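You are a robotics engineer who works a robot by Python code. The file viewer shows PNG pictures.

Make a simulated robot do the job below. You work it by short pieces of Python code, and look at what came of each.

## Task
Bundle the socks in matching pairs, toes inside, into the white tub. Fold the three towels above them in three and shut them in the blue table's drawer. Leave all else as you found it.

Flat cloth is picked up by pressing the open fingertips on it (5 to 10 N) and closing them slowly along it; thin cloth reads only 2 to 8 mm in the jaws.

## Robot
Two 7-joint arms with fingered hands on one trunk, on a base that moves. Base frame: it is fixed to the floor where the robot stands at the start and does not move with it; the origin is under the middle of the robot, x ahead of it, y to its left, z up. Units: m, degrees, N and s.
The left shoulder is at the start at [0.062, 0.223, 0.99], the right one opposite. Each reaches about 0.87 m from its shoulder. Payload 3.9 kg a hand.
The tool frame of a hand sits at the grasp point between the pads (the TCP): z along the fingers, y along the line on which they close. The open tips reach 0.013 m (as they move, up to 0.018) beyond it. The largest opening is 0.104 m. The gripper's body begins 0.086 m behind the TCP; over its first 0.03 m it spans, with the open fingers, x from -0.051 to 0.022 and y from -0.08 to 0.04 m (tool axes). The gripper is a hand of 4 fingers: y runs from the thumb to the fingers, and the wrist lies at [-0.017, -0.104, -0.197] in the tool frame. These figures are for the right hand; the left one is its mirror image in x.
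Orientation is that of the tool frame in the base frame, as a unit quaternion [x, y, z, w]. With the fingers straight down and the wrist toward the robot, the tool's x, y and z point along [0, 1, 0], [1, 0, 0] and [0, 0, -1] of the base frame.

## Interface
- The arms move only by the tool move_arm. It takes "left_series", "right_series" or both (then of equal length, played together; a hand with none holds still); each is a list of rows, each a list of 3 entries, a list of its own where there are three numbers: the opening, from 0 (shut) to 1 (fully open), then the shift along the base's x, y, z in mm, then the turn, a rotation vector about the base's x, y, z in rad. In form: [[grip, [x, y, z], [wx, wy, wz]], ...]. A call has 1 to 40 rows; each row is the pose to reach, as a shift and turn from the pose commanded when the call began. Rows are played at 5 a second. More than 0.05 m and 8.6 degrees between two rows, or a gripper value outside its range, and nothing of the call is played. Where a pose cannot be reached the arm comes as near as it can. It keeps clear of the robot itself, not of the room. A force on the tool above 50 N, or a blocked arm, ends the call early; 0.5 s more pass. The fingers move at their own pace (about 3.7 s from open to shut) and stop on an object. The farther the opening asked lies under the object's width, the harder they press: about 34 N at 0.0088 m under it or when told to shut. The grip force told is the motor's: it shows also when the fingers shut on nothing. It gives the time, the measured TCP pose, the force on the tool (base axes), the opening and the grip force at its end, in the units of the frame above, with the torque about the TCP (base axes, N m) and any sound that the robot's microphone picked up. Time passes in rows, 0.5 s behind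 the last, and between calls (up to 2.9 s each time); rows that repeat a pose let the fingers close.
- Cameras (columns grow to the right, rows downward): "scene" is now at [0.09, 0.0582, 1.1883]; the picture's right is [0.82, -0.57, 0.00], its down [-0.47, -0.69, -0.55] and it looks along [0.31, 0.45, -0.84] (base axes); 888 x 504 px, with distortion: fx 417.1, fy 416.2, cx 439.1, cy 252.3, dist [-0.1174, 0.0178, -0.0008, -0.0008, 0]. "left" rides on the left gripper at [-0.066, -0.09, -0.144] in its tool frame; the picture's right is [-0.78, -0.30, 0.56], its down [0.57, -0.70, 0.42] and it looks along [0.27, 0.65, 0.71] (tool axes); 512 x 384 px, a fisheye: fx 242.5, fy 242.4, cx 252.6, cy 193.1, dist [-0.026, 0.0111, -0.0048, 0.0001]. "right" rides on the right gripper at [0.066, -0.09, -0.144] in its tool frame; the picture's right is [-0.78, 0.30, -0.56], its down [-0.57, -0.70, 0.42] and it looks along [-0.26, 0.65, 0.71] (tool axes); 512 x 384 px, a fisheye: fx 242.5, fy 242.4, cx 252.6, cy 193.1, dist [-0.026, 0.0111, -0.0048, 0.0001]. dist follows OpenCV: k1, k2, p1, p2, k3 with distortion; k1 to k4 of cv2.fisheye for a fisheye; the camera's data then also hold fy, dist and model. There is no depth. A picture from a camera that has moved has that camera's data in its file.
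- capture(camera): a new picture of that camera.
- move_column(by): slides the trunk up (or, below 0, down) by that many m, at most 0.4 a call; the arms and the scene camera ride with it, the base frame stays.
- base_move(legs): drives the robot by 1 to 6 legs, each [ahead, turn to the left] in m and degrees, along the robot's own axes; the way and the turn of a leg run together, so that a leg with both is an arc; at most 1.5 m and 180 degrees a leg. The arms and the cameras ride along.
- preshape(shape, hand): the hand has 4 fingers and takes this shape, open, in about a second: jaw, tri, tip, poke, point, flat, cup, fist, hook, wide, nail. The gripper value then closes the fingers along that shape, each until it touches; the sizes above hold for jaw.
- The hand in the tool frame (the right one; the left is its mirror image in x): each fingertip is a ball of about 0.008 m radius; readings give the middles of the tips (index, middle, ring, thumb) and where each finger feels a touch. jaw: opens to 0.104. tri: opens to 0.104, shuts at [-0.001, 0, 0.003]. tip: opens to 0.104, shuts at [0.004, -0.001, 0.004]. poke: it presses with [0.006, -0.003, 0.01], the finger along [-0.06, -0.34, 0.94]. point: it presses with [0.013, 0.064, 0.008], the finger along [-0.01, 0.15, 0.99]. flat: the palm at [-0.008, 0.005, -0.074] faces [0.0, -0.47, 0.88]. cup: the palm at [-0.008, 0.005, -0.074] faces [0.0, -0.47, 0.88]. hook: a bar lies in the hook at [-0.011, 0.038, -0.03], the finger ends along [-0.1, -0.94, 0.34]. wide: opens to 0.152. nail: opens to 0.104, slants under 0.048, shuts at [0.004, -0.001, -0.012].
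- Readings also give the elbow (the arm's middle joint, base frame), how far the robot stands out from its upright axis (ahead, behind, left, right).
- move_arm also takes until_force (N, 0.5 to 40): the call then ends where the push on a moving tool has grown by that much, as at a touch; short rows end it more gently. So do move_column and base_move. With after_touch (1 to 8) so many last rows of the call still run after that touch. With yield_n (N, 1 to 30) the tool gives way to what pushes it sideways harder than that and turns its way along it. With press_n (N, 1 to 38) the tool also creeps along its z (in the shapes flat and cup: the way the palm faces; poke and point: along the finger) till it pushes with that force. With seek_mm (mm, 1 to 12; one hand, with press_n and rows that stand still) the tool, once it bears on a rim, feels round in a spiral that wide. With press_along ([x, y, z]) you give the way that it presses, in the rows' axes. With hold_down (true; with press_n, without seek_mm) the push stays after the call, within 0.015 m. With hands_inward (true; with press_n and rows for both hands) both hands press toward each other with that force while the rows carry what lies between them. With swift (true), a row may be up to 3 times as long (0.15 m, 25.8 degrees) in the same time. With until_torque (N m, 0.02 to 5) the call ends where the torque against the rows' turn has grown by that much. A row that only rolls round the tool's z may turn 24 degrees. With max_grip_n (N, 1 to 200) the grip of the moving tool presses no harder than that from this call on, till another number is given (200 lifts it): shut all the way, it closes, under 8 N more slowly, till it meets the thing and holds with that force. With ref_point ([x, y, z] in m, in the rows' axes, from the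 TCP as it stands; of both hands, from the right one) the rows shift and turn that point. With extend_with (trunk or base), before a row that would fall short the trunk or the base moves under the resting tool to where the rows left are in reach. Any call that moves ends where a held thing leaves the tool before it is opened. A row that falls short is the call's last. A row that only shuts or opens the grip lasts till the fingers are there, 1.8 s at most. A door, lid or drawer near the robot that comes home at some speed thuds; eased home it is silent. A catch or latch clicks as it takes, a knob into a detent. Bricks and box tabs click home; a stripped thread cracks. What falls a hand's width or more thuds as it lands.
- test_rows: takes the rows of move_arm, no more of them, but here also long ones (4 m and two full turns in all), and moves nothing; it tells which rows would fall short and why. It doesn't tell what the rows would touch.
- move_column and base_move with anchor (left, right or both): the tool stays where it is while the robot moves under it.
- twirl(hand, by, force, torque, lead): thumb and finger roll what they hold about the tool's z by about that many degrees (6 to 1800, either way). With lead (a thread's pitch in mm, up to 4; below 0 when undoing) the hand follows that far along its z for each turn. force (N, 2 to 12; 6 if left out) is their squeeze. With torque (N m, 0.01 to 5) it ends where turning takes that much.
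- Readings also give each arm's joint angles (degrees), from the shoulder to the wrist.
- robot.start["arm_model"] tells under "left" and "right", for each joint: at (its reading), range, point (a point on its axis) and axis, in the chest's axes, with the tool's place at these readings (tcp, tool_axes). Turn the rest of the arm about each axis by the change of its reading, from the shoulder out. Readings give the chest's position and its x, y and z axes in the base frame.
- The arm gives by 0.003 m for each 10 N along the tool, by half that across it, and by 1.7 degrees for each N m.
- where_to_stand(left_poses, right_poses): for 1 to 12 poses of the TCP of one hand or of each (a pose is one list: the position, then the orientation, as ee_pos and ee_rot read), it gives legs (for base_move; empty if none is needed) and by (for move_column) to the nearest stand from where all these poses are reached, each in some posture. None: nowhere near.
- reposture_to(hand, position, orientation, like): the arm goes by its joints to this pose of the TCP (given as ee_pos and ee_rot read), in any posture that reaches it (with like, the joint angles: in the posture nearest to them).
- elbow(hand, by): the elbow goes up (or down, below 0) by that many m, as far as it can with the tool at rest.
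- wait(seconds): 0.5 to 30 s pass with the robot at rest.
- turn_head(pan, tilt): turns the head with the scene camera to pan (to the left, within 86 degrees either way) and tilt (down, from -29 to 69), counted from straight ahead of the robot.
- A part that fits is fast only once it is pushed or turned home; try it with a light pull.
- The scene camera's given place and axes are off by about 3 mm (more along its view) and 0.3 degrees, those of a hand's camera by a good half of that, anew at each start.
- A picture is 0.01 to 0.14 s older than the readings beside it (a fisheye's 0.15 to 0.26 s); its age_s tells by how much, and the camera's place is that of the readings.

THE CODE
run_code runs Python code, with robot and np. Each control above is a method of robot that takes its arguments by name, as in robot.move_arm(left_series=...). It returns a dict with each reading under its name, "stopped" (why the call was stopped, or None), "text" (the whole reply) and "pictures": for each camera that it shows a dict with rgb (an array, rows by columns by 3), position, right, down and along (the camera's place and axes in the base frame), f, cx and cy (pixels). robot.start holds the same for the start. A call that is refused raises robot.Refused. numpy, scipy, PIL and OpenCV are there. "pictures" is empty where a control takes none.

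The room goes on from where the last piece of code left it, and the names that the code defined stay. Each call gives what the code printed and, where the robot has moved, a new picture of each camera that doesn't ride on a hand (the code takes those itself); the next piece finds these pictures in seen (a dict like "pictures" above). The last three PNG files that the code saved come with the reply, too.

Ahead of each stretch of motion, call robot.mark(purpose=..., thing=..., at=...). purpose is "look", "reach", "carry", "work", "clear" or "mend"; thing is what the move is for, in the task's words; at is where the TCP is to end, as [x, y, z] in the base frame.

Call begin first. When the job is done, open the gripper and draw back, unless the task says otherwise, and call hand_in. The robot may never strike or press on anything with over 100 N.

Request:
begin()

```text
The code runs in /workdir/runs/start0.
time_s: 0.0
left_ee_pos: [0.3357, 0.5067, 0.8894]
left_ee_rot: [0.706, 0.708, 0.002, 0.001]
left_contact_force: [0.0, 0.0, 0.0]
left_moment: [0.0, 0.0, 0.0]
left_finger_gap: 0.1037
left_finger_force: 0.0
left_shape: jaw
left_fingertips: [[-0.0123, 0.0591, 0.0027], [0.0114, 0.0603, 0.0041], [0.0345, 0.0598, -0.0004], [-0.0006, -0.0607, 0.0005]]
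left_joint angles: [-22.9, 50.7, 60.7, 134.0, 78.0, -99.4, 4.5]
left_elbow: [-0.013, 0.4588, 0.8391]
right_ee_pos: [0.6067, 0.0365, 0.8716]
right_ee_rot: [0.708, 0.706, -0.002, 0.001]
right_contact_force: [0.0, 0.0, 0.0]
right_moment: [0.0, 0.0, 0.0]
right_finger_gap: 0.1037
right_finger_force: 0.2
right_shape: jaw
right_fingertips: [[0.0117, 0.0588, 0.0028], [-0.0109, 0.0598, 0.0041], [-0.0347, 0.0591, 0.0], [0.0005, -0.0596, 0.0005]]
right_joint angles: [91.8, 40.1, -68.0, 83.6, -115.5, 80.7, -116.3]
right_elbow: [0.3671, -0.2941, 1.054]
trunk travel left (down, up): [-0.441, 0.499]
robot x, y, heading: [0.002, 0.0022, 0.2]
stands out: [0.68, 0.24, 0.56, 0.36]
chest position: [0.0002, 0.0003, 0.9884]
chest axes: [[1.0, 0.0, -0.0001], [0.0, 1.0, -0.0002], [0.0001, 0.0002, 1.0]]
head pan, tilt: [55.5, 56.6]
at 0 s; pictures: scene
```

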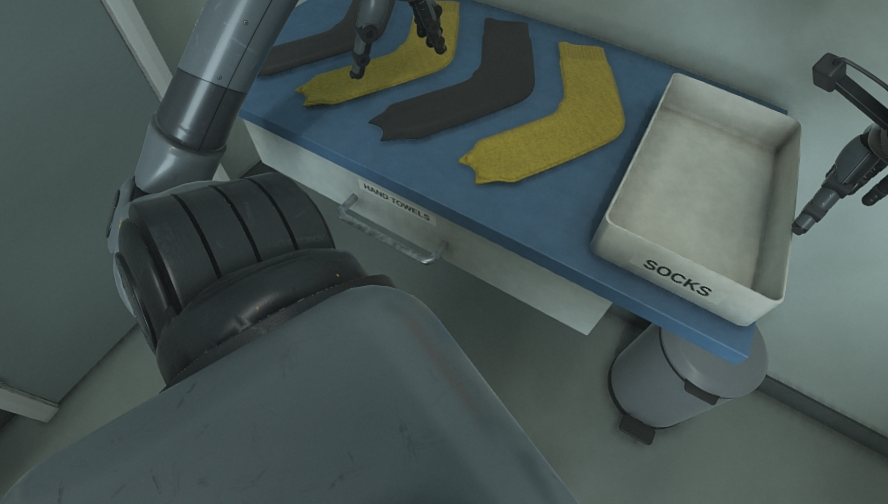

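```python
import json, os
from PIL import Image
print({k:(type(v)) for k,v in robot.start.items()})
print(robot.start['arm_model'])
p=robot.start['pictures']['scene']
print({k:v for k,v in p.items() if k!='rgb'})
for c in ['left','right']:
    r=robot.capture(camera=c)
    print(r.keys())
    pp=r['pictures'][c]
    print({k:v for k,v in pp.items() if k!='rgb'})
    Image.fromarray(pp['rgb']).resize((1024,768)).save(c+'.png')
print([m for m in dir(robot) if not m.startswith('_')])
print(os.listdir('.'))
```

```text
{'stopped': <class 'NoneType'>, 'text': <class 'str'>, 'time_s': <class 'float'>, 'left_ee_pos': <class 'list'>, 'left_ee_rot': <class 'list'>, 'left_contact_force': <class 'list'>, 'left_moment': <class 'list'>, 'left_finger_gap': <class 'float'>, 'left_finger_force': <class 'float'>, 'left_shape': <class 'str'>, 'left_fingertips': <class 'list'>, 'left_joint angles': <class 'list'>, 'left_elbow': <class 'list'>, 'right_ee_pos': <class 'list'>, 'right_ee_rot': <class 'list'>, 'right_contact_force': <class 'list'>, 'right_moment': <class 'list'>, 'right_finger_gap': <class 'float'>, 'right_finger_force': <class 'float'>, 'right_shape': <class 'str'>, 'right_fingertips': <class 'list'>, 'right_joint angles': <class 'list'>, 'right_elbow': <class 'list'>, 'trunk travel left (down, up)': <class 'list'>, 'robot x, y, heading': <class 'list'>, 'stands out': <class 'list'>, 'chest position': <class 'list'>, 'chest axes': <class 'list'>, 'head pan, tilt': <class 'list'>, 'pictures': <class 'dict'>, 'arm_model': <class 'dict'>}
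{'left': {'at': [-22.93, 50.66, 60.66, 134.05, 78.01, -99.39, 4.52], 'range': [[-66.0, 170.0], [-23.0, 147.0], [-147.0, 147.0], [2.0, 144.0], [-164.0, 164.0], [-115.0, 115.0], [-172.0, 172.0]], 'point': [[0.0699, 0.1534, 0.0001], [0.0619, 0.2224, 0.0017], [0.0337, 0.2878, -0.0479], [-0.0131, 0.4589, -0.1498], [0.0679, 0.4794, -0.0736], [0.2304, 0.5226, 0.0974], [0.2636, 0.5227, 0.0536]], 'axis': [[0.0, -0.9553, -0.2957], [0.921, 0.1152, -0.3721], [0.325, -0.754, 0.5708], [0.6976, -0.2164, -0.683], [-0.6849, 0.0785, -0.7244], [-0.0608, -0.9969, -0.0505], [-0.6046, -0.0035, 0.7965]], 'slides': [False, False, False, False, False, False, False], 'tcp': [0.3355, 0.5065, -0.0988], 'tool_axes': [[-0.0019, 1.0, 0.0029], [1.0, 0.0019, 0.0035], [0.0035, 0.0029, -1.0]]}, 'right': {'at': [91.79, 40.11, -68.04, 83.63, -115.52, 80.71, -116.33], 'range': [[-66.0, 170.0], [-23.0, 147.0], [-147.0, 147.0], [2.0, 144.0], [-164.0, 164.0], [-115.0, 115.0], [-172.0, 172.0]], 'point': [[0.0699, -0.1537, 0.0001], [0.0904, -0.2169, 0.0203], [0.1703, -0.2485, 0.0327], [0.367, -0.2944, 0.065], [0.4421, -0.2118, 0.0831], [0.5022, 0.0203, 0.0801], [0.5353, 0.02, 0.0361]], 'axis': [[0.0, -0.9554, 0.2954], [0.0314, -0.2952, -0.9549], [0.9206, -0.3636, 0.1426], [-0.1746, -0.0566, 0.983], [0.4494, 0.8837, 0.1307], [-0.7154, 0.4436, -0.5399], [0.6006, -0.0045, -0.7996]], 'slides': [False, False, False, False, False, False, False], 'tcp': [0.6064, 0.0361, -0.1166], 'tool_axes': [[0.0028, 1.0, -0.0036], [1.0, -0.0028, -0.0015], [-0.0016, -0.0036, -1.0]]}}
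{'position': array([0.09  , 0.0582, 1.1883]), 'right': array([ 0.8241, -0.5665,  0.    ]), 'down': array([-0.4731, -0.6882, -0.5501]), 'along': array([ 0.3116,  0.4533, -0.8351]), 'f': 417.1, 'cx': 439.1, 'cy': 252.3, 'fy': 416.2, 'dist': array([-0.1174,  0.0178, -0.0008, -0.0008,  0.    ]), 'model': 'radial', 'age_s': 0.09}
dict_keys(['stopped', 'text', 'taken', 'pictures'])
{'position': array([0.2463, 0.4398, 1.0325]), 'right': array([-0.2927, -0.7752, -0.5599]), 'down': array([-0.7013,  0.572 , -0.4253]), 'along': array([ 0.6499,  0.2681, -0.7111]), 'f': 242.5, 'cx': 252.6, 'cy': 193.1, 'fy': 242.4, 'dist': array([-0.026 ,  0.0111, -0.0048,  0.0001]), 'model': 'fisheye', 'age_s': 0.213}
dict_keys(['stopped', 'text', 'taken', 'pictures'])
{'position': array([0.5153, 0.1021, 1.0146]), 'right': array([ 0.2956, -0.7744,  0.5595]), 'down': array([-0.7036, -0.5727, -0.4209]), 'along': array([ 0.6463, -0.2693, -0.714 ]), 'f': 242.5, 'cx': 252.6, 'cy': 193.1, 'fy': 242.4, 'dist': array([-0.026 ,  0.0111, -0.0048,  0.0001]), 'model': 'fisheye', 'age_s': 0.225}
['Refused', 'start']
['now.json', '.link', '.new', '.mark', '.shown', 'printed.txt', 'left.png', 'pics', 'right.png']
at 0 s; pictures: left.png, right.png
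```

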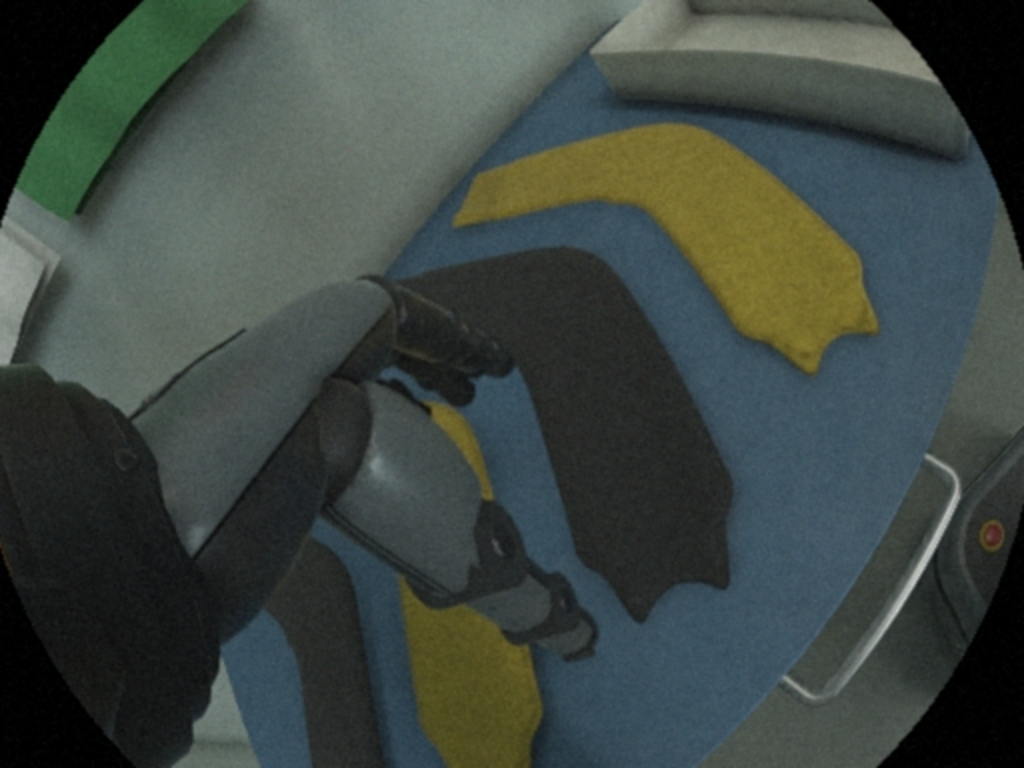

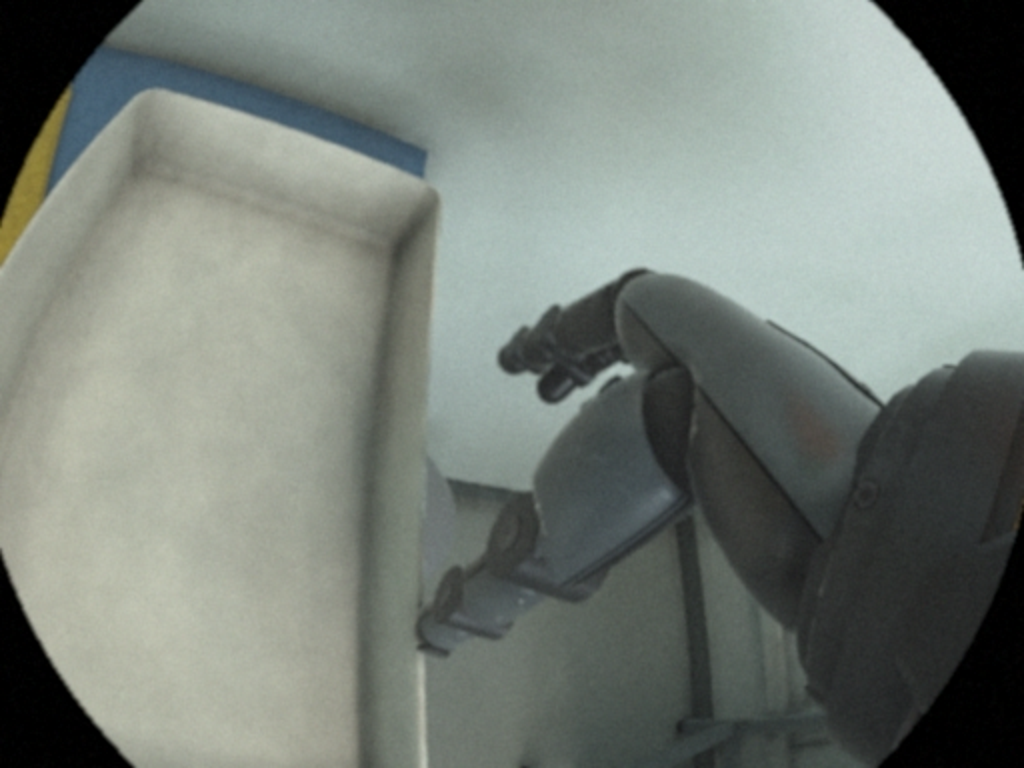

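```python
import cv2
from scipy.spatial.transform import Rotation as R
def ray(p,u,v):
    K=np.array([[p['f'],0,p['cx']],[0,p.get('fy',p['f']),p['cy']],[0,0,1.]])
    pt=np.array([[[u,v]]],float)
    if p['model']=='fisheye':
        n=cv2.fisheye.undistortPoints(pt,K,np.array(p['dist'],float))[0,0]
    else:
        n=cv2.undistortPointsIter(pt,K,np.array(p['dist'],float),None,None,(3,100,1e-9))[0,0]
    d=n[0]*np.array(p['right'])+n[1]*np.array(p['down'])+np.array(p['along'])
    return np.array(p['position']),d/np.linalg.norm(d)
def onz(p,u,v,z):
    o,d=ray(p,u,v); return o+d*(z-o[2])/d[2]
def onplane(p,u,v,p0,n):
    o,d=ray(p,u,v); n=np.array(n); return o+d*((np.array(p0)-o)@n)/(d@n)
def proj(p,X):
    X=np.atleast_2d(np.array(X,float))-np.array(p['position'])
    c=np.stack([X@np.array(p['right']),X@np.array(p['down']),X@np.array(p['along'])],1)
    d=np.array(p['dist'])
    if p['model']=='fisheye':
        r=np.hypot(c[:,0],c[:,1]); th=np.arctan2(r,c[:,2])
        td=th*(1+d[0]*th**2+d[1]*th**4+d[2]*th**6+d[3]*th**8)
        x=c[:,0]/np.maximum(r,1e-9)*td; y=c[:,1]/np.maximum(r,1e-9)*td
    else:
        a=c[:,0]/c[:,2]; b=c[:,1]/c[:,2]; r2=a*a+b*b
        k=1+d[0]*r2+d[1]*r2**2+d[4]*r2**3
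        x=a*k+2*d[2]*a*b+d[3]*(r2+2*a*a); y=b*k+d[2]*(r2+2*b*b)+2*d[3]*a*b
        bad=(c[:,2]<0.02)|(r2>3.5); x[bad]=1e3; y[bad]=1e3
    return np.stack([p['f']*x+p['cx'],p.get('fy',p['f'])*y+p['cy']],1)
def tri(obs):
    A=np.zeros((3,3));b=np.zeros(3);rs=[]
    for p,u,v in obs:
        o,d=ray(p,u,v);M=np.eye(3)-np.outer(d,d);A+=M;b+=M@o;rs.append((o,M))
    X=np.linalg.solve(A,b)
    return X.round(4),[round(float(np.linalg.norm(M@(X-o))),4) for o,M in rs]
def save(p,name,s=2,crop=None,gain=1.0):
    im=p['rgb'] if isinstance(p,dict) else p
    if gain!=1: im=(255*(np.clip(im/255.*gain,0,1))**0.8).astype(np.uint8)
    im=Image.fromarray(im)
    if crop: im=im.crop(crop)
    im.resize((int(im.width*s),int(im.height*s)),Image.BICUBIC).save(name+'.png')
def cap(c):
    return robot.capture(camera=c)['pictures'][c]
S0=robot.start['pictures']['scene']; L0=cap('left'); R0=cap('right')
robot.mark(purpose='look',thing='towels above the socks')
r=robot.turn_head(pan=40,tilt=15)
print(r['text'])
S1=r['pictures']['scene']
```

```text
time_s: 1.5
left_ee_pos: [0.3357, 0.5067, 0.8894]
left_ee_rot: [0.706, 0.708, 0.002, 0.001]
left_contact_force: [0.0, 0.1, -0.2]
left_moment: [-0.01, -0.01, -0.01]
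left_finger_gap: 0.1037
left_finger_force: 0.0
left_shape: jaw
left_fingertips: [[-0.0123, 0.0591, 0.0027], [0.0114, 0.0603, 0.0041], [0.0345, 0.0598, -0.0004], [-0.0006, -0.0607, 0.0005]]
left_joint angles: [-22.9, 50.7, 60.7, 134.0, 78.0, -99.4, 4.5]
left_elbow: [-0.013, 0.4588, 0.8391]
right_ee_pos: [0.6067, 0.0365, 0.8716]
right_ee_rot: [0.708, 0.706, -0.002, 0.001]
right_contact_force: [0.0, 0.0, 0.0]
right_moment: [0.0, 0.0, 0.0]
right_finger_gap: 0.1037
right_finger_force: 0.0
right_shape: jaw
right_fingertips: [[0.0117, 0.0588, 0.0028], [-0.0109, 0.0598, 0.0041], [-0.0347, 0.0591, 0.0], [0.0005, -0.0596, 0.0005]]
right_joint angles: [91.8, 40.1, -68.0, 83.6, -115.5, 80.7, -116.3]
right_elbow: [0.3671, -0.2941, 1.054]
trunk travel left (down, up): [-0.441, 0.499]
robot x, y, heading: [0.002, 0.0022, 0.2]
stands out: [0.68, 0.24, 0.56, 0.36]
chest position: [0.0002, 0.0003, 0.9884]
chest axes: [[1.0, 0.0, -0.0001], [0.0, 1.0, -0.0002], [0.0001, 0.0002, 1.0]]
head pan, tilt: [40.0, 15.1]
Traceback (most recent call last):
  File "code2", line 49, in <module>
    S1=r['pictures']['scene']
       ~~~~~~~~~~~~~^^^^^^^^^
KeyError: 'scene'
at 1 s; pictures: scene
```

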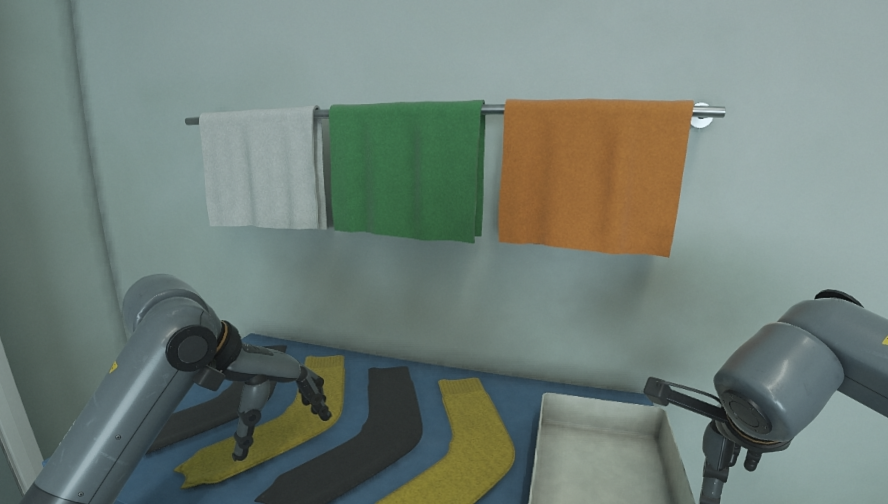

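```python
S1=seen['scene']
print({k:v for k,v in S1.items() if k!='rgb'})
print(tri([(S0,459,161),(L0,406,187)]))
print(tri([(S0,476,183),(L0,439,165.5)]))
print(tri([(S0,559,42),(L0,226.5,113),(S1,439,380)]))
print(tri([(S0,602,47),(L0,239,88),(S1,478,378)]))
print(tri([(S0,368,122),(L0,320,311)]))
print(tri([(S0,381,140),(L0,364,293)]))
print('tub corner',tri([(S0,677,73),(L0,295.5,25),(R0,77,45),(S1,545,394)]))
print('tub corner2',tri([(S0,799,121),(R0,217,95),(S1,664,409)]))
print('table corner',tri([(S0,787,110),(R0,213,76)]))
save(S0,'s0',2,gain=1.3); save(S1,'s1',2,gain=1.2)
```

```text
{'position': array([0.1217, 0.0603, 1.2504]), 'right': array([ 0.6431, -0.7658,  0.    ]), 'down': array([-0.1992, -0.1673, -0.9656]), 'along': array([ 0.7394,  0.6209, -0.2601]), 'f': 417.1, 'cx': 439.1, 'cy': 252.3, 'fy': 416.2, 'dist': array([-0.1174,  0.0178, -0.0008, -0.0008,  0.    ]), 'model': 'radial', 'age_s': 0.107}
(array([0.3393, 0.3726, 0.8002]), [0.0014, 0.0014])
(array([0.3333, 0.328 , 0.8014]), [0.0016, 0.0016])
(array([0.6556, 0.5094, 0.8087]), [0.0021, 0.0019, 0.0005])
(array([0.7179, 0.4622, 0.8033]), [0.0011, 0.0018, 0.0012])
(array([0.2802, 0.5111, 0.7991]), [0.0021, 0.0021])
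(array([0.2748, 0.4647, 0.8014]), [0.0015, 0.0015])
tub corner (array([0.6797, 0.298 , 0.8561]), [0.0028, 0.0049, 0.0056, 0.0046])
tub corner2 (array([0.7391, 0.1306, 0.8617]), [0.0033, 0.0035, 0.0008])
table corner (array([0.8816, 0.1728, 0.7925]), [0.0042, 0.0042])
at 1 s; pictures: s0.png, s1.png
```

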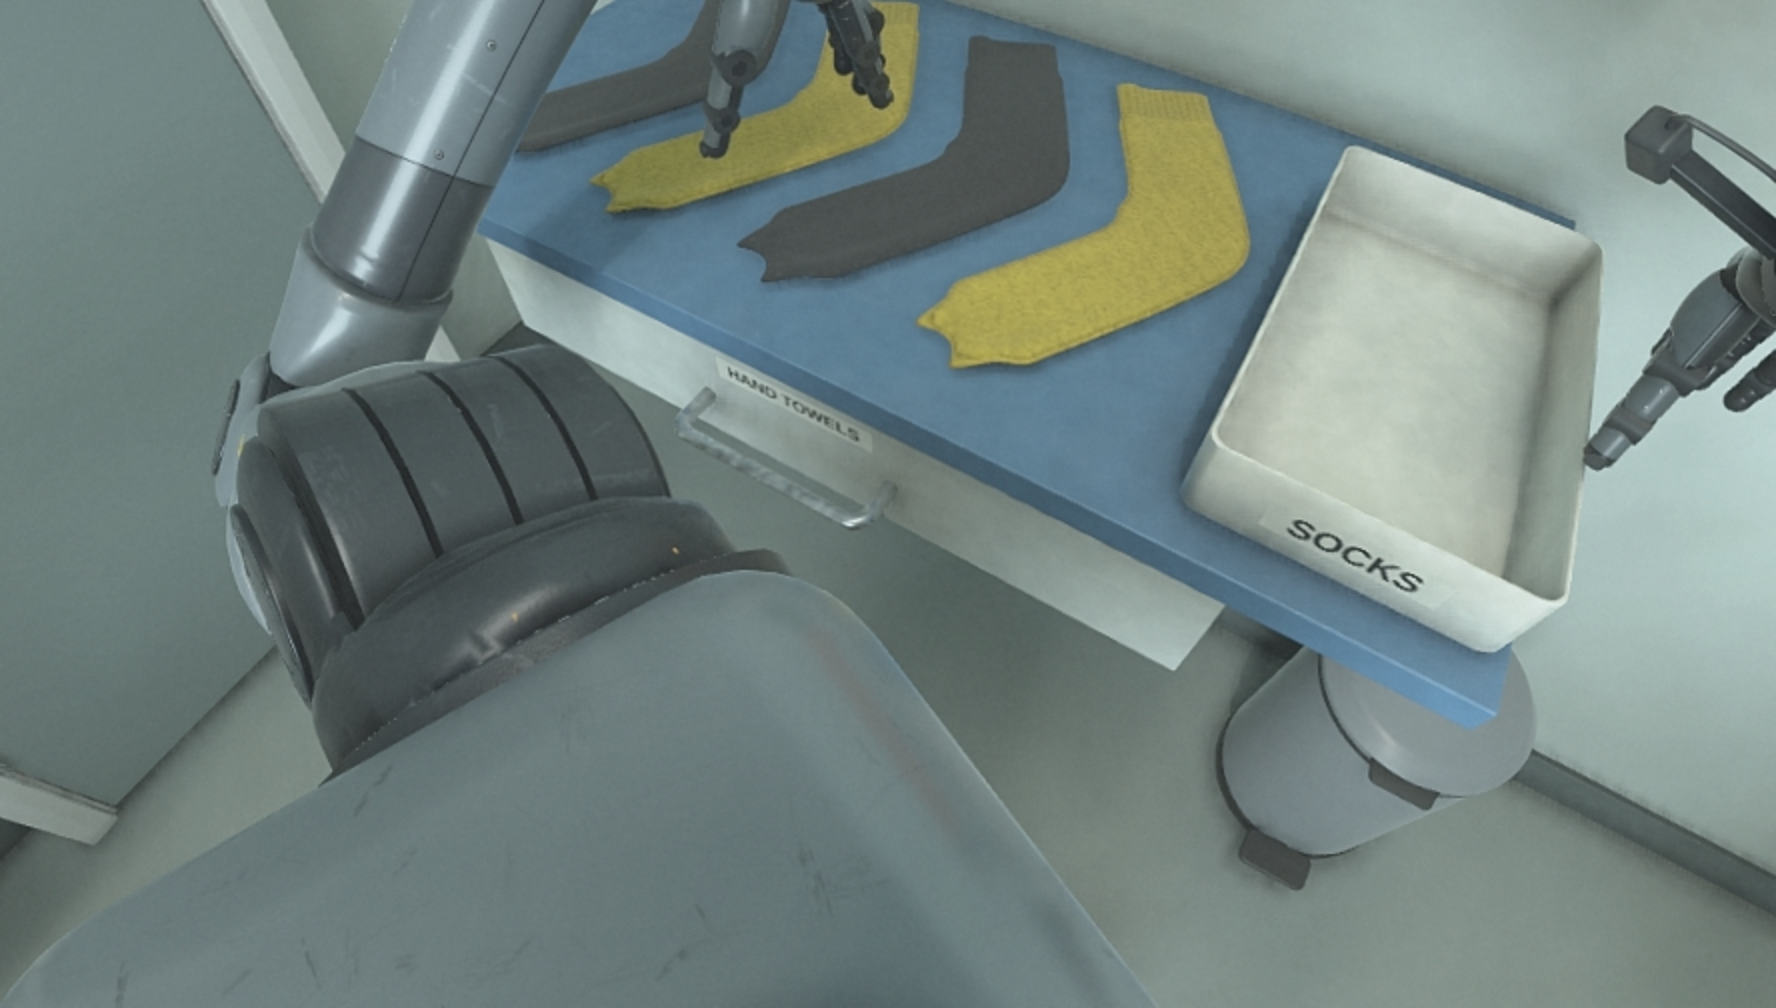

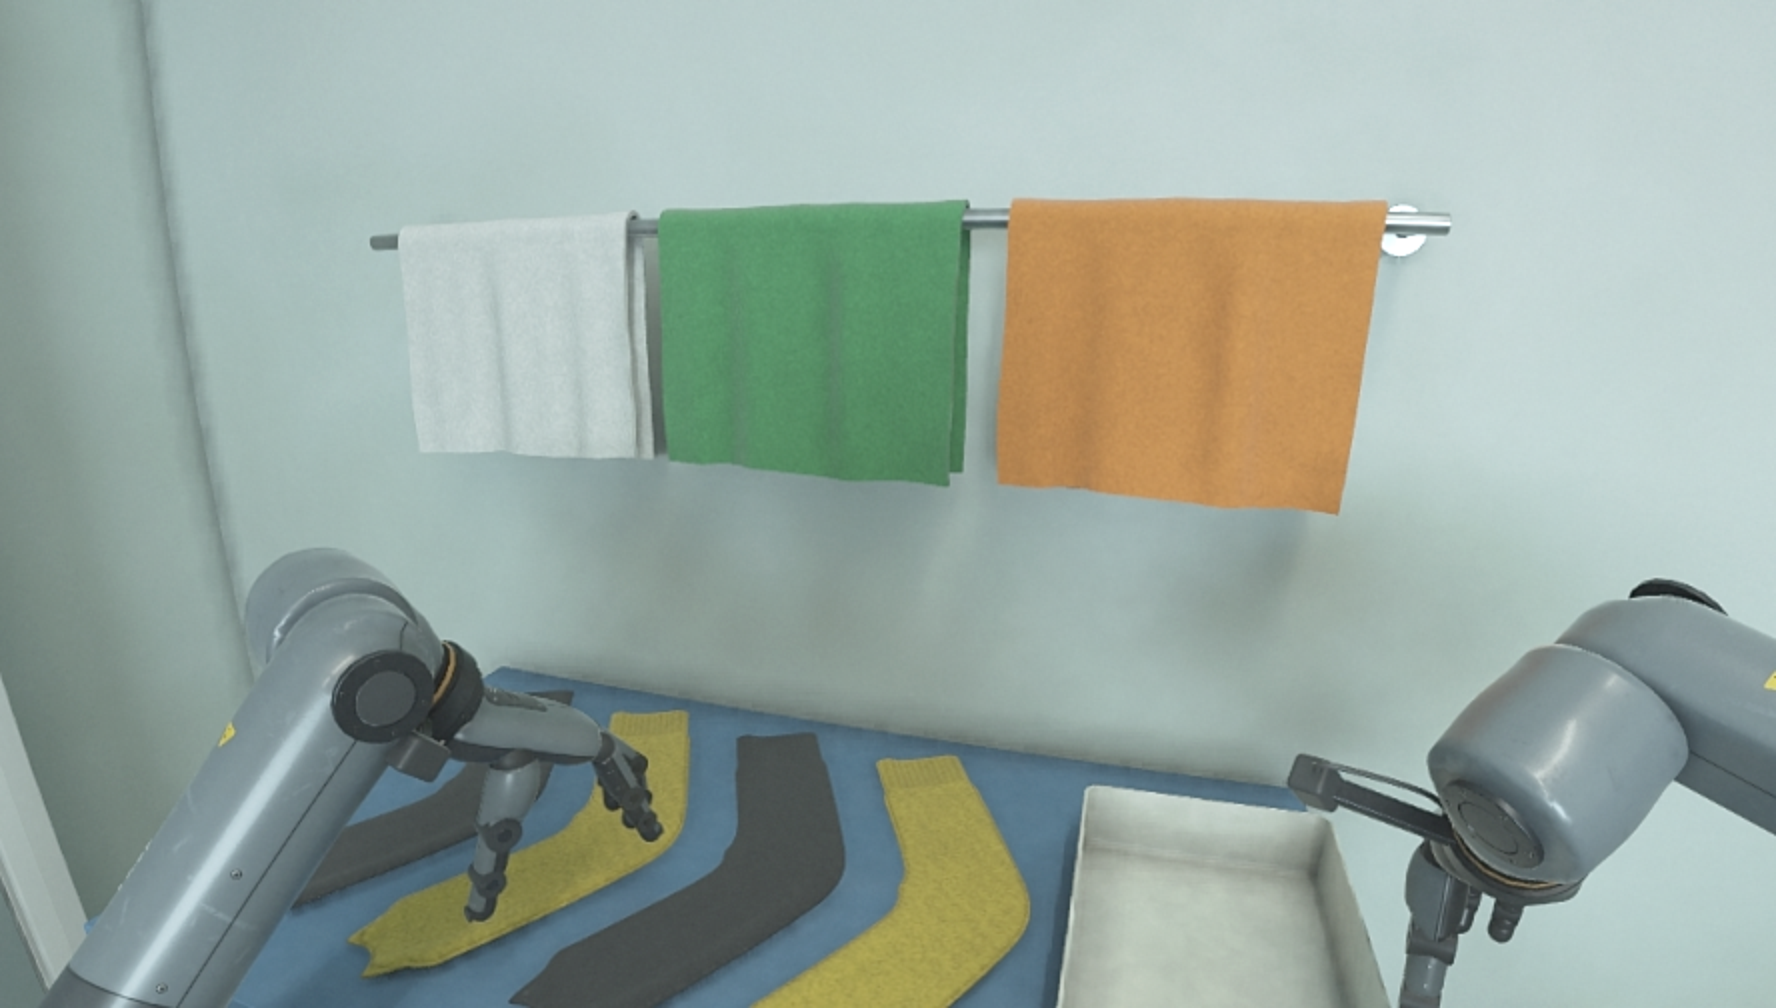

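```python
ZT=0.797
for n,uv in dict(fr=(749,357),fl=(240,112),br=(787,110)).items(): print(n,onz(S0,*uv,ZT).round(3))
for n,uv in dict(bl=(251,333),fl=(42,462),bm=(500,373),br=(645,393)).items(): print(n,onz(S1,*uv,ZT).round(3))
def ortho(p,z,ang,u0,u1,v0,v1,s=1000,grid=0.05,gain=1.3,name=None,O=(0,0)):
    # u: ahead (picture up), v: left (picture left)
    a=np.radians(ang); eu=np.array([np.cos(a),np.sin(a),0]); ev=np.array([-np.sin(a),np.cos(a),0])
    H=int((u1-u0)*s); W=int((v1-v0)*s)
    uu,vv=np.meshgrid(u1-np.arange(H)/s,v1-np.arange(W)/s,indexing='ij')
    X=uu[...,None]*eu+vv[...,None]*ev+np.array([O[0],O[1],z])
    px=proj(p,X.reshape(-1,3)).reshape(H,W,2).astype(np.float32)
    im=cv2.remap(p['rgb'],px[...,0],px[...,1],cv2.INTER_CUBIC)
    im=(255*np.clip(im/255.*gain,0,1)**0.8).astype(np.uint8).copy()
    if grid:
        ov=im.copy()
        for k in np.arange(np.ceil(u0/grid)*grid,u1,grid):
            y=int(round((u1-k)*s)); cv2.line(ov,(0,y),(W,y),(255,255,255),1)
        for k in np.arange(np.ceil(v0/grid)*grid,v1,grid):
            x=int(round((v1-k)*s)); cv2.line(ov,(x,0),(x,H),(255,255,255),1)
        im=cv2.addWeighted(ov,0.3,im,0.7,0)
        for k in np.arange(np.ceil(u0/grid)*grid,u1,grid):
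            y=int(round((u1-k)*s)); cv2.putText(im,'%.2f'%k,(2,y-2),0,0.42,(255,60,60),1)
        for k in np.arange(np.ceil(v0/grid)*grid,v1,grid):
            x=int(round((v1-k)*s)); cv2.putText(im,'%.2f'%k,(x-16,12),0,0.42,(255,60,60),1)
    if name: Image.fromarray(im).save(name+'.png')
    return im
a=onz(S0,749,357,ZT);b=onz(S0,240,112,ZT);d=b-a;ang=np.degrees(np.arctan2(d[1],d[0]))-90;print(ang)
ortho(S0,ZT,ang,0.2,0.95,-0.4,0.9,1100,name='o0');ortho(S1,ZT,ang,0.2,0.95,-0.4,0.9,1100,name='o1')
```

```text
fr [ 0.426 -0.018  0.797]
fl [0.132 0.653 0.797]
br [0.875 0.176 0.797]
bl [0.523 1.004 0.797]
fl [0.073 0.811 0.797]
bm [0.769 0.442 0.797]
br [0.876 0.185 0.797]
23.712176845929804
at 1 s; pictures: o0.png, o1.png
```

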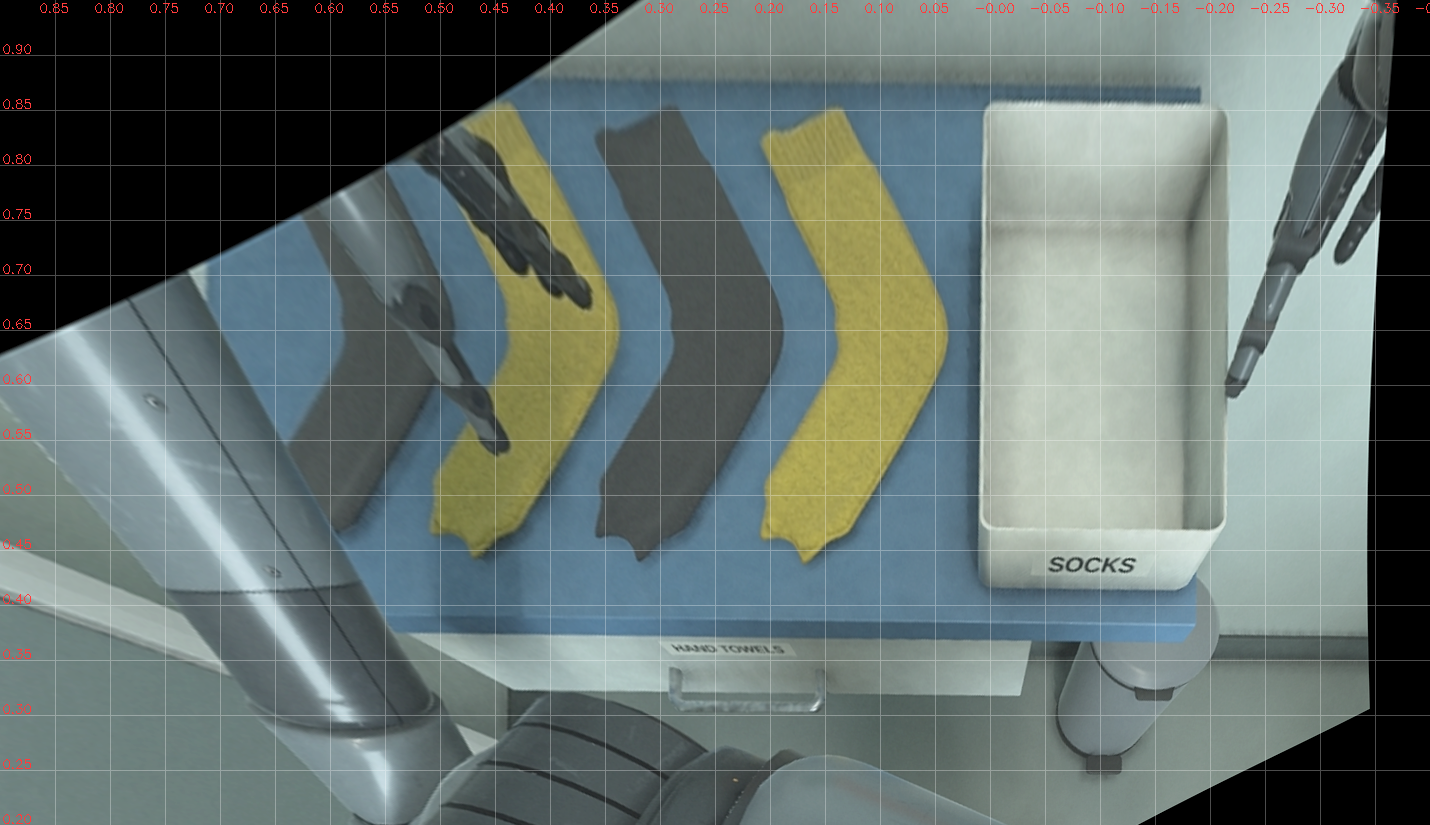

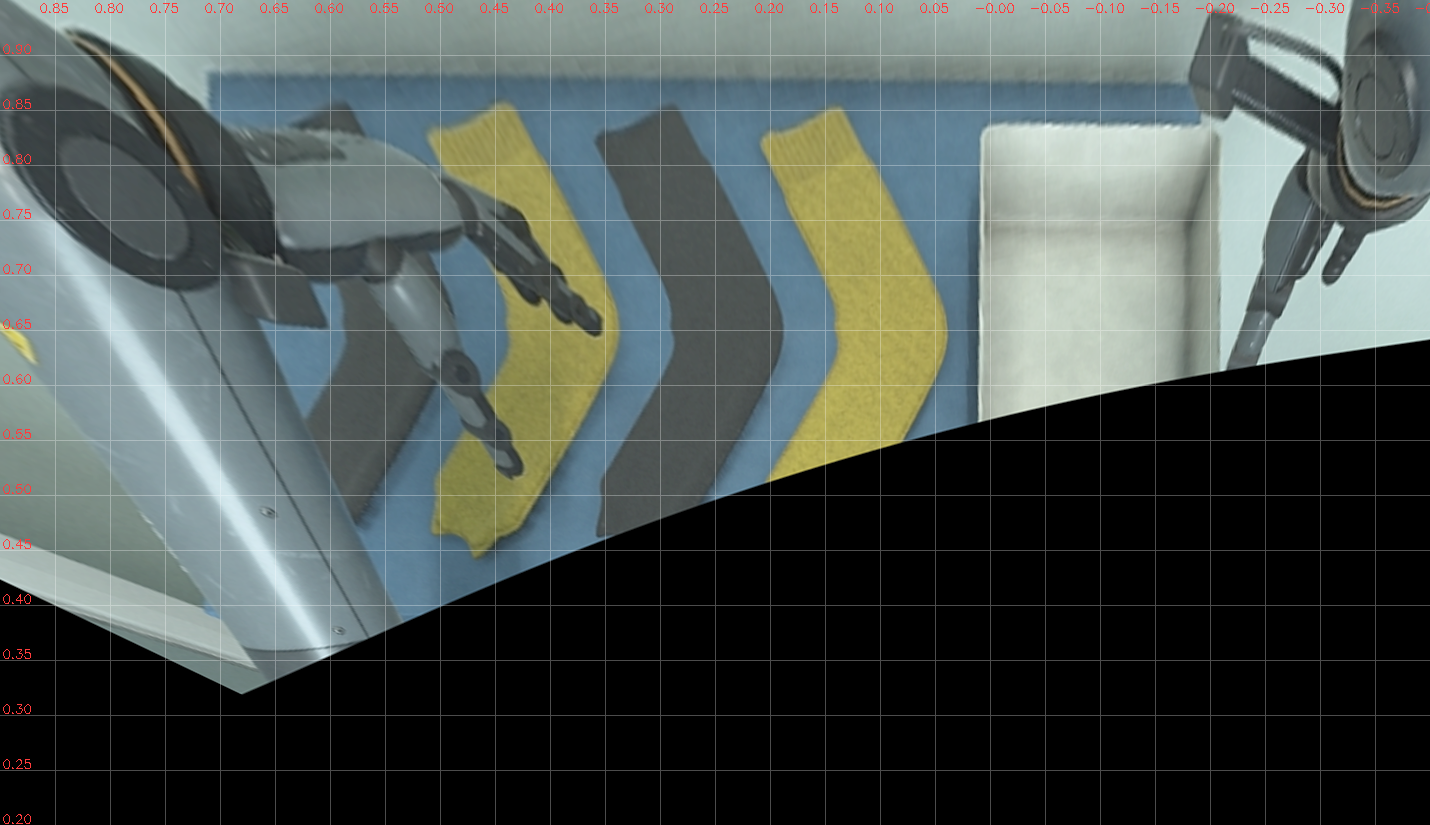

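```python
ANG=23.1
a_=np.radians(ANG); EU=np.array([np.cos(a_),np.sin(a_),0]); EV=np.array([-np.sin(a_),np.cos(a_),0]); EZ=np.array([0,0,1.])
RT=np.stack([EU,EV,EZ],1)
def T(X): return (np.array(X)@RT)
def B(X): return (np.array(X)@RT.T)
print('room corner',T(onplane(S1,100,200,B([0.885,0,0]),EU)))
for uu in (0.78,0.8,0.82):
    print(uu,[T(onplane(S1,*uv,B([uu,0,0]),EU)).round(3).tolist() for uv in [(185,121),(200,114),(318,106),(331,105),(484,100),(506,99),(693,100),(725,112),(499,242),(669,257)]])
print('mount',T(onplane(S1,701,115,B([0.885,0,0]),EU)))
print('floor pts',[T(onz(S0,*uv,0)).round(3).tolist() for uv in [(58,405),(140,322),(262,162),(770,378),(888,452),(637,440)]])
robot.mark(purpose='look',thing='floor beside the blue table')
r=robot.turn_head(pan=86,tilt=35)
```

```text
room corner [0.885      1.22431736 1.11261367]
0.78 [[0.78, 0.734, 1.299], [0.78, 0.691, 1.31], [0.78, 0.42, 1.311], [0.78, 0.394, 1.312], [0.78, 0.133, 1.311], [0.78, 0.1, 1.312], [0.78, -0.158, 1.312], [0.78, -0.201, 1.298], [0.78, 0.104, 1.094], [0.78, -0.151, 1.089]]
0.8 [[0.8, 0.756, 1.301], [0.8, 0.712, 1.312], [0.8, 0.433, 1.313], [0.8, 0.406, 1.314], [0.8, 0.137, 1.313], [0.8, 0.103, 1.314], [0.8, -0.163, 1.314], [0.8, -0.208, 1.299], [0.8, 0.107, 1.089], [0.8, -0.156, 1.084]]
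0.82 [[0.82, 0.779, 1.302], [0.82, 0.733, 1.314], [0.82, 0.445, 1.315], [0.82, 0.418, 1.316], [0.82, 0.141, 1.315], [0.82, 0.106, 1.316], [0.82, -0.168, 1.316], [0.82, -0.214, 1.301], [0.82, 0.11, 1.084], [0.82, -0.161, 1.079]]
mount [ 0.885      -0.19929777  1.2994646 ]
floor pts [[-0.323, 1.114, 0.0], [0.013, 1.114, 0.0], [0.752, 1.289, 0.0], [0.92, -0.672, 0.0], [0.879, -1.071, 0.0], [0.535, -0.353, 0.0]]
at 3 s; pictures: scene
```

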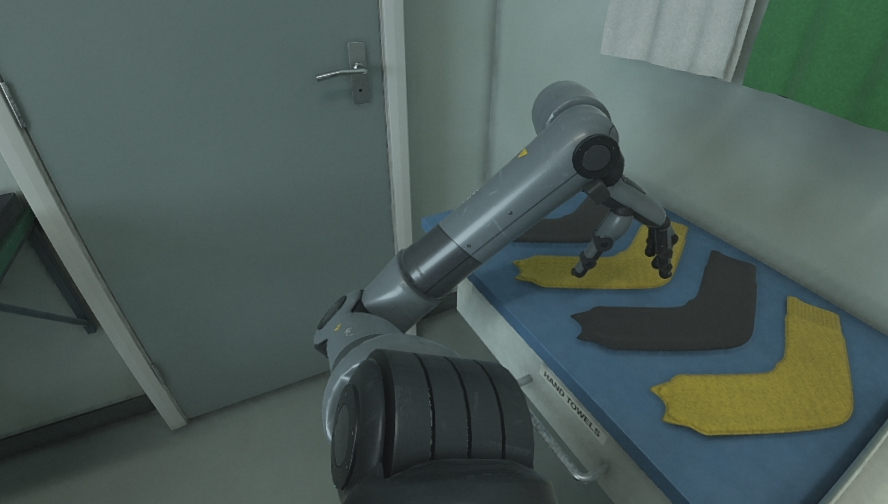

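```python
S2=seen['scene']
from scipy.optimize import least_squares
AM=robot.start['arm_model']
def rodr(a,t):
    K=np.array([[0,-a[2],a[1]],[a[2],0,-a[0]],[-a[1],a[0],0]]);return np.eye(3)+np.sin(t)*K+(1-np.cos(t))*K@K
def fk(h,q):
    m=AM[h];Rm=np.eye(3);t=np.zeros(3);pts=[];axs=[]
    for i in range(7):
        a=np.array(m['axis'][i]);a=a/np.linalg.norm(a);p=np.array(m['point'][i])
        pts.append(Rm@p+t);axs.append(Rm@a)
        Ri=rodr(a,np.radians(q[i]-m['at'][i]))
        t=Rm@(p-Ri@p)+t;Rm=Rm@Ri
    return Rm@np.array(m['tcp'])+t,Rm@np.array(m['tool_axes']).T,np.array(pts),np.array(axs)
def ik(h,P,Rm,q0,it=60,mid=0.0):
    rng=np.array(AM[h]['range']);q=np.array(q0,float);lo=rng[:,0]+2;hi=rng[:,1]-2
    for k in range(it):
        p,Rc,pts,axs=fk(h,q)
        e=np.r_[P-p,0.3*R.from_matrix(Rm@Rc.T).as_rotvec()]
        if np.linalg.norm(e)<3e-4 and (mid==0 or k>15):break
        J=np.vstack([np.cross(axs,p-pts).T,0.3*axs.T])
        W=np.ones(7)
        for _ in range(2):
            Jw=J*W;Jp=Jw.T@np.linalg.inv(Jw@Jw.T+2e-4*np.eye(6))
            dq=Jp@e*W
            if mid:
                c=(q-(lo+hi)/2)/((hi-lo)/2); dq+=(np.eye(7)-Jp@Jw)@(-mid*c**5)*W
            dq=np.degrees(dq)
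            bad=((q<=lo)&(dq<0))|((q>=hi)&(dq>0))
            if not bad.any():break
            W[bad]=0
        s=np.abs(dq).max()
        if s>15:dq*=15/s
        q=np.clip(q+dq,lo,hi)
    return q,np.linalg.norm(e)
def Rz(d): return R.from_euler('z',d,degrees=True).as_matrix()
DOWN=np.array([[0,1,0],[1,0,0],[0,0,-1.]]).T
def ori(yaw=0,pitch=0,roll=0):
    # table frame: fingers down, yaw left +, pitch + tips fingers forward/up, roll about the closing line
    return Rz(yaw)@R.from_euler('y',-pitch,degrees=True).as_matrix()@R.from_euler('x',roll,degrees=True).as_matrix()@DOWN
def chk(h,P,Rm,st,q0=None):
    u0,v0,hd,zc=st
    Pc=Rz(-hd)@(np.array(P)-[u0,v0,zc]);Rc=Rz(-hd)@Rm
    if q0 is None:q0=[30,40,20,90,90,-80,0] if h=='left' else [30,40,-20,90,-90,80,0]
    q,e=ik(h,Pc,Rc,q0,mid=0.3)
    pts=fk(h,q)[2]
    return q.round(0),round(e,4),(Rz(hd)@pts[3]+[u0,v0,zc]).round(2)
for st in [(0.12,0.28,0,1.15),(0.15,0.28,0,1.2)]:
    print(st)
    for h,P,o in [('left',(0.805,0.605,0.805),ori(0)),('left',(0.805,0.305,0.805),ori(0)),('left',(0.805,0.155,0.805),ori(0)),('left',(0.805,0.155,0.805),ori(-27)),('left',(0.47,0.62,1.22),ori(0,30)),('left',(0.47,0.32,1.22),ori(0,30)),('left',(0.48,0.32,0.805),ori(-27)),('left',(0.48,0.62,0.805),ori(-27)),('left',(0.48,0.47,0.805),ori(-27)),
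      ('right',(0.805,0.455,0.805),ori(27)),('right',(0.805,0.155,0.805),ori(27)),('right',(0.48,0.17,0.805),ori(-27)),('right',(0.48,0.32,0.805),ori(-27)),('right',(0.55,-0.1,0.82),ori(0))]:
        print(h,P,*chk(h,P,o,st))
print('base pts',[T(onz(L0,*uv,z)).round(3).tolist() for uv in [(468,290),(490,240)] for z in (0.2,0.3)])
```

```text
(0.12, 0.28, 0, 1.15)
left (0.805, 0.605, 0.805) [ 28.  38. -20.  83.  32. -63.  22.] 0.0 [0.35 0.66 0.96]
left (0.805, 0.305, 0.805) [ 44.  15. -44.  74.  13. -71.  52.] 0.0 [0.42 0.53 0.96]
left (0.805, 0.155, 0.805) [ 62.  -4. -57.  46.  18. -65.  65.] 0.0001 [0.45 0.41 1.02]
left (0.805, 0.155, 0.805) [ 60.   3. -55.  54.  31. -55.  33.] 0.0001 [0.45 0.44 1.01]
left (0.47, 0.62, 1.22) [-44.  74.  96. 142. 100. -73.  32.] 0.056 [0.08 0.78 1.14]
left (0.47, 0.32, 1.22) [  96.   49.  -34.  142.   74. -113.  102.] 0.0745 [0.46 0.61 1.26]
left (0.48, 0.32, 0.805) [-19.  11. -46. 137. -13. -80.  10.] 0.0002 [0.11 0.53 0.87]
left (0.48, 0.62, 0.805) [-34.  33.  14. 140.  51. -70. -18.] 0.0002 [0.05 0.66 0.95]
left (0.48, 0.47, 0.805) [-26. -21.  -9. 142.  -6. -91. -51.] 0.0782 [0.11 0.39 0.89]
right (0.805, 0.455, 0.805) [  78.  -11.    0.    4. -162.   39.  170.] 0.0879 [0.47 0.18 1.1 ]
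right (0.805, 0.155, 0.805) [  37.   24.  -13.   68. -140.   64.  165.] 0.0004 [ 0.4  -0.03  0.96]
right (0.48, 0.17, 0.805) [  88.   50. -106.  133. -134.   88.  -43.] 0.0003 [ 0.47 -0.07  1.19]
right (0.48, 0.32, 0.805) [ 100.   17. -104.  109. -115.   86.  -35.] 0.0002 [0.5  0.1  1.21]
right (0.55, -0.1, 0.82) [ -14.  115.  -18.  117. -115.   18. -131.] 0.0001 [ 0.22 -0.21  1.26]
(0.15, 0.28, 0, 1.2)
left (0.805, 0.605, 0.805) [ 21.  35. -18.  85.  27. -59.  21.] 0.0 [0.35 0.65 0.99]
left (0.805, 0.305, 0.805) [ 36.  13. -44.  76.   6. -68.  52.] 0.0 [0.42 0.52 0.98]
left (0.805, 0.155, 0.805) [ 54.  -5. -57.  49.  10. -64.  67.] 0.0001 [0.46 0.42 1.04]
left (0.805, 0.155, 0.805) [ 52.   2. -56.  57.  24. -53.  36.] 0.0001 [0.46 0.45 1.03]
left (0.47, 0.62, 1.22) [-64.  55. 117. 142. 128. -54.   6.] 0.098 [0.   0.71 1.19]
left (0.47, 0.32, 1.22) [  19.  -21.  -67.  142.  -70. -113.   15.] 0.0456 [0.31 0.37 0.96]
left (0.48, 0.32, 0.805) [-28.  13. -47. 134. -17. -68.  11.] 0.0001 [0.09 0.54 0.94]
left (0.48, 0.62, 0.805) [-39.  25.  11. 137.  47. -66. -28.] 0.0002 [0.05 0.62 0.99]
left (0.48, 0.47, 0.805) [-40.  -7. -16. 142.   8. -74. -33.] 0.002 [0.06 0.45 0.96]
right (0.805, 0.455, 0.805) [  73.  -13.   18.    4. -162.   35.  170.] 0.1215 [0.49 0.18 1.13]
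right (0.805, 0.155, 0.805) [  29.   20.  -10.   72. -145.   61.  162.] 0.0004 [ 0.4  -0.02  0.98]
right (0.48, 0.17, 0.805) [  89.   38. -116.  130. -137.   86.  -30.] 0.0003 [ 0.52 -0.02  1.23]
right (0.48, 0.32, 0.805) [  95.   10. -108.  107. -120.   87.  -29.] 0.0002 [0.52 0.13 1.22]
right (0.55, -0.1, 0.82) [ -16.  107.  -20.  119. -134.   21. -120.] 0.0003 [ 0.24 -0.22  1.27]
base pts [[0.227, 0.147, 0.2], [0.248, 0.166, 0.3], [0.235, -0.032, 0.2], [0.255, 0.009, 0.3]]
at 3 s; pictures: none, as the robot has not moved
```

```python
def seeds(h):
    s=1 if h=='left' else -1
    return [[20,45,-10*s,95,40*s,-65*s,0],[60,45,60*s,100,110*s,-80*s,70*s],[0,60,30*s,120,80*s,-70*s,0]]
def margin(h,q):
    rng=np.array(AM[h]['range']);m=np.minimum(q-rng[:,0],rng[:,1]-q);m[3]=min(q[3]-15,(144-q[3])*2);return m.min()
def best(h,P,Rm,st):
    out=[]
    for s in seeds(h):
        q,e,el=chk(h,P,Rm,st,s); out.append((margin(h,q)-e*1000-(200*(0.93-el[2]) if el[2]<0.93 else 0),q,el))
    return max(out,key=lambda x:x[0])
poses=[('left',(0.80,0.157,0.805),ori(-20)),('left',(0.80,0.607,0.805),ori(-20)),('right',(0.49,0.165,0.805),ori(30)),('right',(0.49,0.615,0.805),ori(30)),('right',(0.49,0.45,0.95),ori(30)),
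 ('left',(0.48,0.47,0.805),ori(-27)),('left',(0.48,0.62,0.805),ori(-27)),('right',(0.48,0.47,0.805),ori(0)),('left',(0.6,-0.07,0.85),ori(-45)),('right',(0.6,-0.07,0.85),ori(0))]
for st in [(0.10,0.35,0,1.2),(0.08,0.40,-15,1.2),(0.08,0.42,-25,1.2),(0.08,0.35,-15,1.25),(0.05,0.33,-23,1.2),(0.10,0.38,-10,1.25)]:
    print(st,[int(best(h,P,o,st)[0]) for h,P,o in poses])
```

```text
(0.1, 0.35, 0, 1.2) [-16, 58, 22, 17, 39, 15, 15, 31, -58, 51]
(0.08, 0.4, -15, 1.2) [4, 63, 35, 11, 44, 11, 5, 27, -26, 71]
(0.08, 0.42, -25, 1.2) [23, 62, 52, 5, 46, 5, 3, 22, 0, 61]
(0.08, 0.35, -15, 1.25) [9, 59, 52, 1, 39, 23, 24, 14, -2, 79]
(0.05, 0.33, -23, 1.2) [36, 62, 58, -70, 33, 7, 15, 7, 25, 72]
(0.1, 0.38, -10, 1.25) [-12, 62, 42, 9, 36, 27, 21, 23, -45, 69]
at 3 s; pictures: none, as the robot has not moved
```

```python
from scipy.interpolate import PchipInterpolator
from scipy.spatial.transform import Slerp
def seeds(h): return [[20,45,-10,95,40,-65,0],[60,45,-40,100,70,-80,50],[0,60,30,120,80,-70,0]]
ST=dict(robot.start); G={'left':1.0,'right':1.0}
def upd(r):
    global ST
    ST.update({k:v for k,v in r.items() if k not in('pictures',)}); return r
def pose(h): return T(ST[h+'_ee_pos']), RT.T@R.from_quat(ST[h+'_ee_rot']).as_matrix()
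def quat(Rm): return R.from_matrix(RT@Rm).as_quat().tolist()
def stand():
    x,y,hd=ST['robot x, y, heading']; p=T([x,y,0]); return (round(p[0],3),round(p[1],3),round(hd-ANG,1),ST['chest position'][2])
def show(hs=('left','right'),r=None):
    print('t',ST['time_s'],'stopped:',ST['stopped'],'stand',stand())
    for h in hs:
        p,Rm=pose(h); e=R.from_matrix(Rm@DOWN.T).as_euler('ZYX',degrees=True)
        print(h,p.round(4),'ypr',(e*[1,-1,1]).round(1),'F',T(ST[h+'_contact_force']).round(1),'gap',ST[h+'_finger_gap'],'gf',ST[h+'_finger_force'],'q',ST[h+'_joint angles'],'el',T(ST[h+'_elbow']).round(2))
    known=('time_s','left_ee','right_ee','left_cont','right_cont','left_mom','right_mom','left_finger_','right_finger_','left_shape','right_shape','left_fingertips','right_fingertips','left_joint','right_joint','left_elbow','right_elbow','trunk travel','robot x','stands out','chest','head pan')
    for l in ST['text'].split('\n'):
        if l and not l.startswith(known): print('  |',l)
def plan(left=None,right=None,v=0.04,w=7.0,ease=True,n=None,start=None):
    # waypoints (pos, R, grip) in the table frame; None keeps the value
    W={}
    for h,wp in (('left',left),('right',right)):
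        if wp is None: continue
        p,Rm=pose(h) if start is None else start[h]; L=[(p,Rm,G[h])]
        for x in wp:
            x=list(x)+[None]*(3-len(x))
            L.append((np.array(x[0],float) if x[0] is not None else L[-1][0], x[1] if x[1] is not None else L[-1][1], x[2] if x[2] is not None else L[-1][2]))
        W[h]=L
    m=len(next(iter(W.values())))
    seg=[max(max(np.linalg.norm(L[i+1][0]-L[i][0])/v,np.degrees(R.from_matrix(L[i+1][1]@L[i][1].T).magnitude())/w,0.3) for L in W.values()) for i in range(m-1)]
    s=np.r_[0,np.cumsum(seg)]
    N=n or int(np.ceil(s[-1]+(2 if ease else 0)))
    while True:
        sp=np.ones(N)
        if ease and N>=4: sp[0]=sp[-1]=0.35; sp[1]=sp[-2]=0.75
        t=np.minimum(np.cumsum(sp)/sp.sum()*s[-1],s[-1]); out={}; ok=True; ab={}
        for h,L in W.items():
            Pn=np.array([x[0] for x in L])
            if m>2:
                from scipy.interpolate import CubicHermiteSpline
                dd=PchipInterpolator(s,Pn).derivative()(s); dd[0]=(Pn[1]-Pn[0])/seg[0]; dd[-1]=(Pn[-1]-Pn[-2])/seg[-1]
                P=CubicHermiteSpline(s,Pn,dd)(t)
            else: P=Pn[0]+np.outer(t/s[-1],Pn[1]-Pn[0])
            Rs=Slerp(s,R.from_matrix([x[1] for x in L]))(t); g=np.interp(t,s,[x[2] for x in L])
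            st=np.linalg.norm(np.diff(np.vstack([L[0][0],P]),axis=0),axis=1).max()
            if st>0.0485: ok=False
            out[h+'_series']=[[float(np.clip(g[i],0,1)),(B(P[i]-L[0][0])*1000).round(2).tolist(),B((Rs[i]*R.from_matrix(L[0][1]).inv()).as_rotvec()).round(5).tolist()] for i in range(N)]
            ab[h]=(P,Rs)
        if ok: break
        N+=1
    global LASTPLAN; LASTPLAN=ab
    return out
def run(rows,quiet=False,**kw):
    r=upd(robot.move_arm(**rows,**kw))
    for k,x in rows.items(): G[k.split('_')[0]]=x[-1][0]
    if not quiet: show([k.split('_')[0] for k in rows])
    return r
def test(rows):
    print(len(next(iter(rows.values()))),'rows:',robot.test_rows(**rows)['text'])
def go(left=None,right=None,v=0.04,w=7.0,ease=True,n=None,**kw):
    return run(plan(left,right,v,w,ease,n),**kw)
def mark(purpose,thing,at=None):
    if at is None: robot.mark(purpose=purpose,thing=thing)
    else: robot.mark(purpose=purpose,thing=thing,at=[round(float(x),3) for x in B(at)])
mark('reach','socks')
upd(robot.move_column(by=0.25)); show()
pl=T([0.43,0.30,1.06]); pr=T([0.42,-0.26,1.06])
rows=plan(left=[(pl,ori(-23,0),0.5)]); test(rows)
q,e=ik('right',np.array([0.42,-0.26,1.06-1.238]),ori(25),[20,45,-10,110,40,-65,0],mid=0.3); print(q,e,fk('right',q)[2][3])
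```

```text
t 6.6 stopped: None stand (np.float64(0.003), np.float64(0.001), -22.9, 1.2385)
left [0.5082 0.3343 1.1383] ypr [-22.9   0.1   0.1] F [ 0.1 -0.   0.1] gap 0.1037 gf 0.1 q [-23.0, 50.6, 60.5, 134.0, 77.9, -99.3, 4.5] el [0.17 0.43 1.09]
right [ 0.5725 -0.2045  1.1208] ypr [-23.3  -0.1  -0.2] F [-0.  -0.1  0.3] gap 0.1037 gf 0.0 q [91.7, 40.1, -68.0, 83.7, -115.6, 80.7, -116.3] el [ 0.22 -0.41  1.3 ]
9 rows: left hand would fall short: row 5, 6, 7, 8, 9 (row 5: joint 1, 4 at its end (1 is at the shoulder); short by 0.03 m and 0.0 degrees; another posture of the arm reaches the last pose; with extend_with the robot looks for a place from which the rows are in reach)
left fingertips at the last pose, as now bent (base frame): [[0.488, 0.288, 1.058], [0.489, 0.311, 1.057], [0.489, 0.335, 1.061], [0.369, 0.3, 1.06]]
[  12.69744201    5.48044104   11.77018376  142.           28.60949959
 -113.          -10.63697805] 0.025150835777018876 [ 0.16537932 -0.25272339 -0.27392578]
at 7 s; pictures: scene
```

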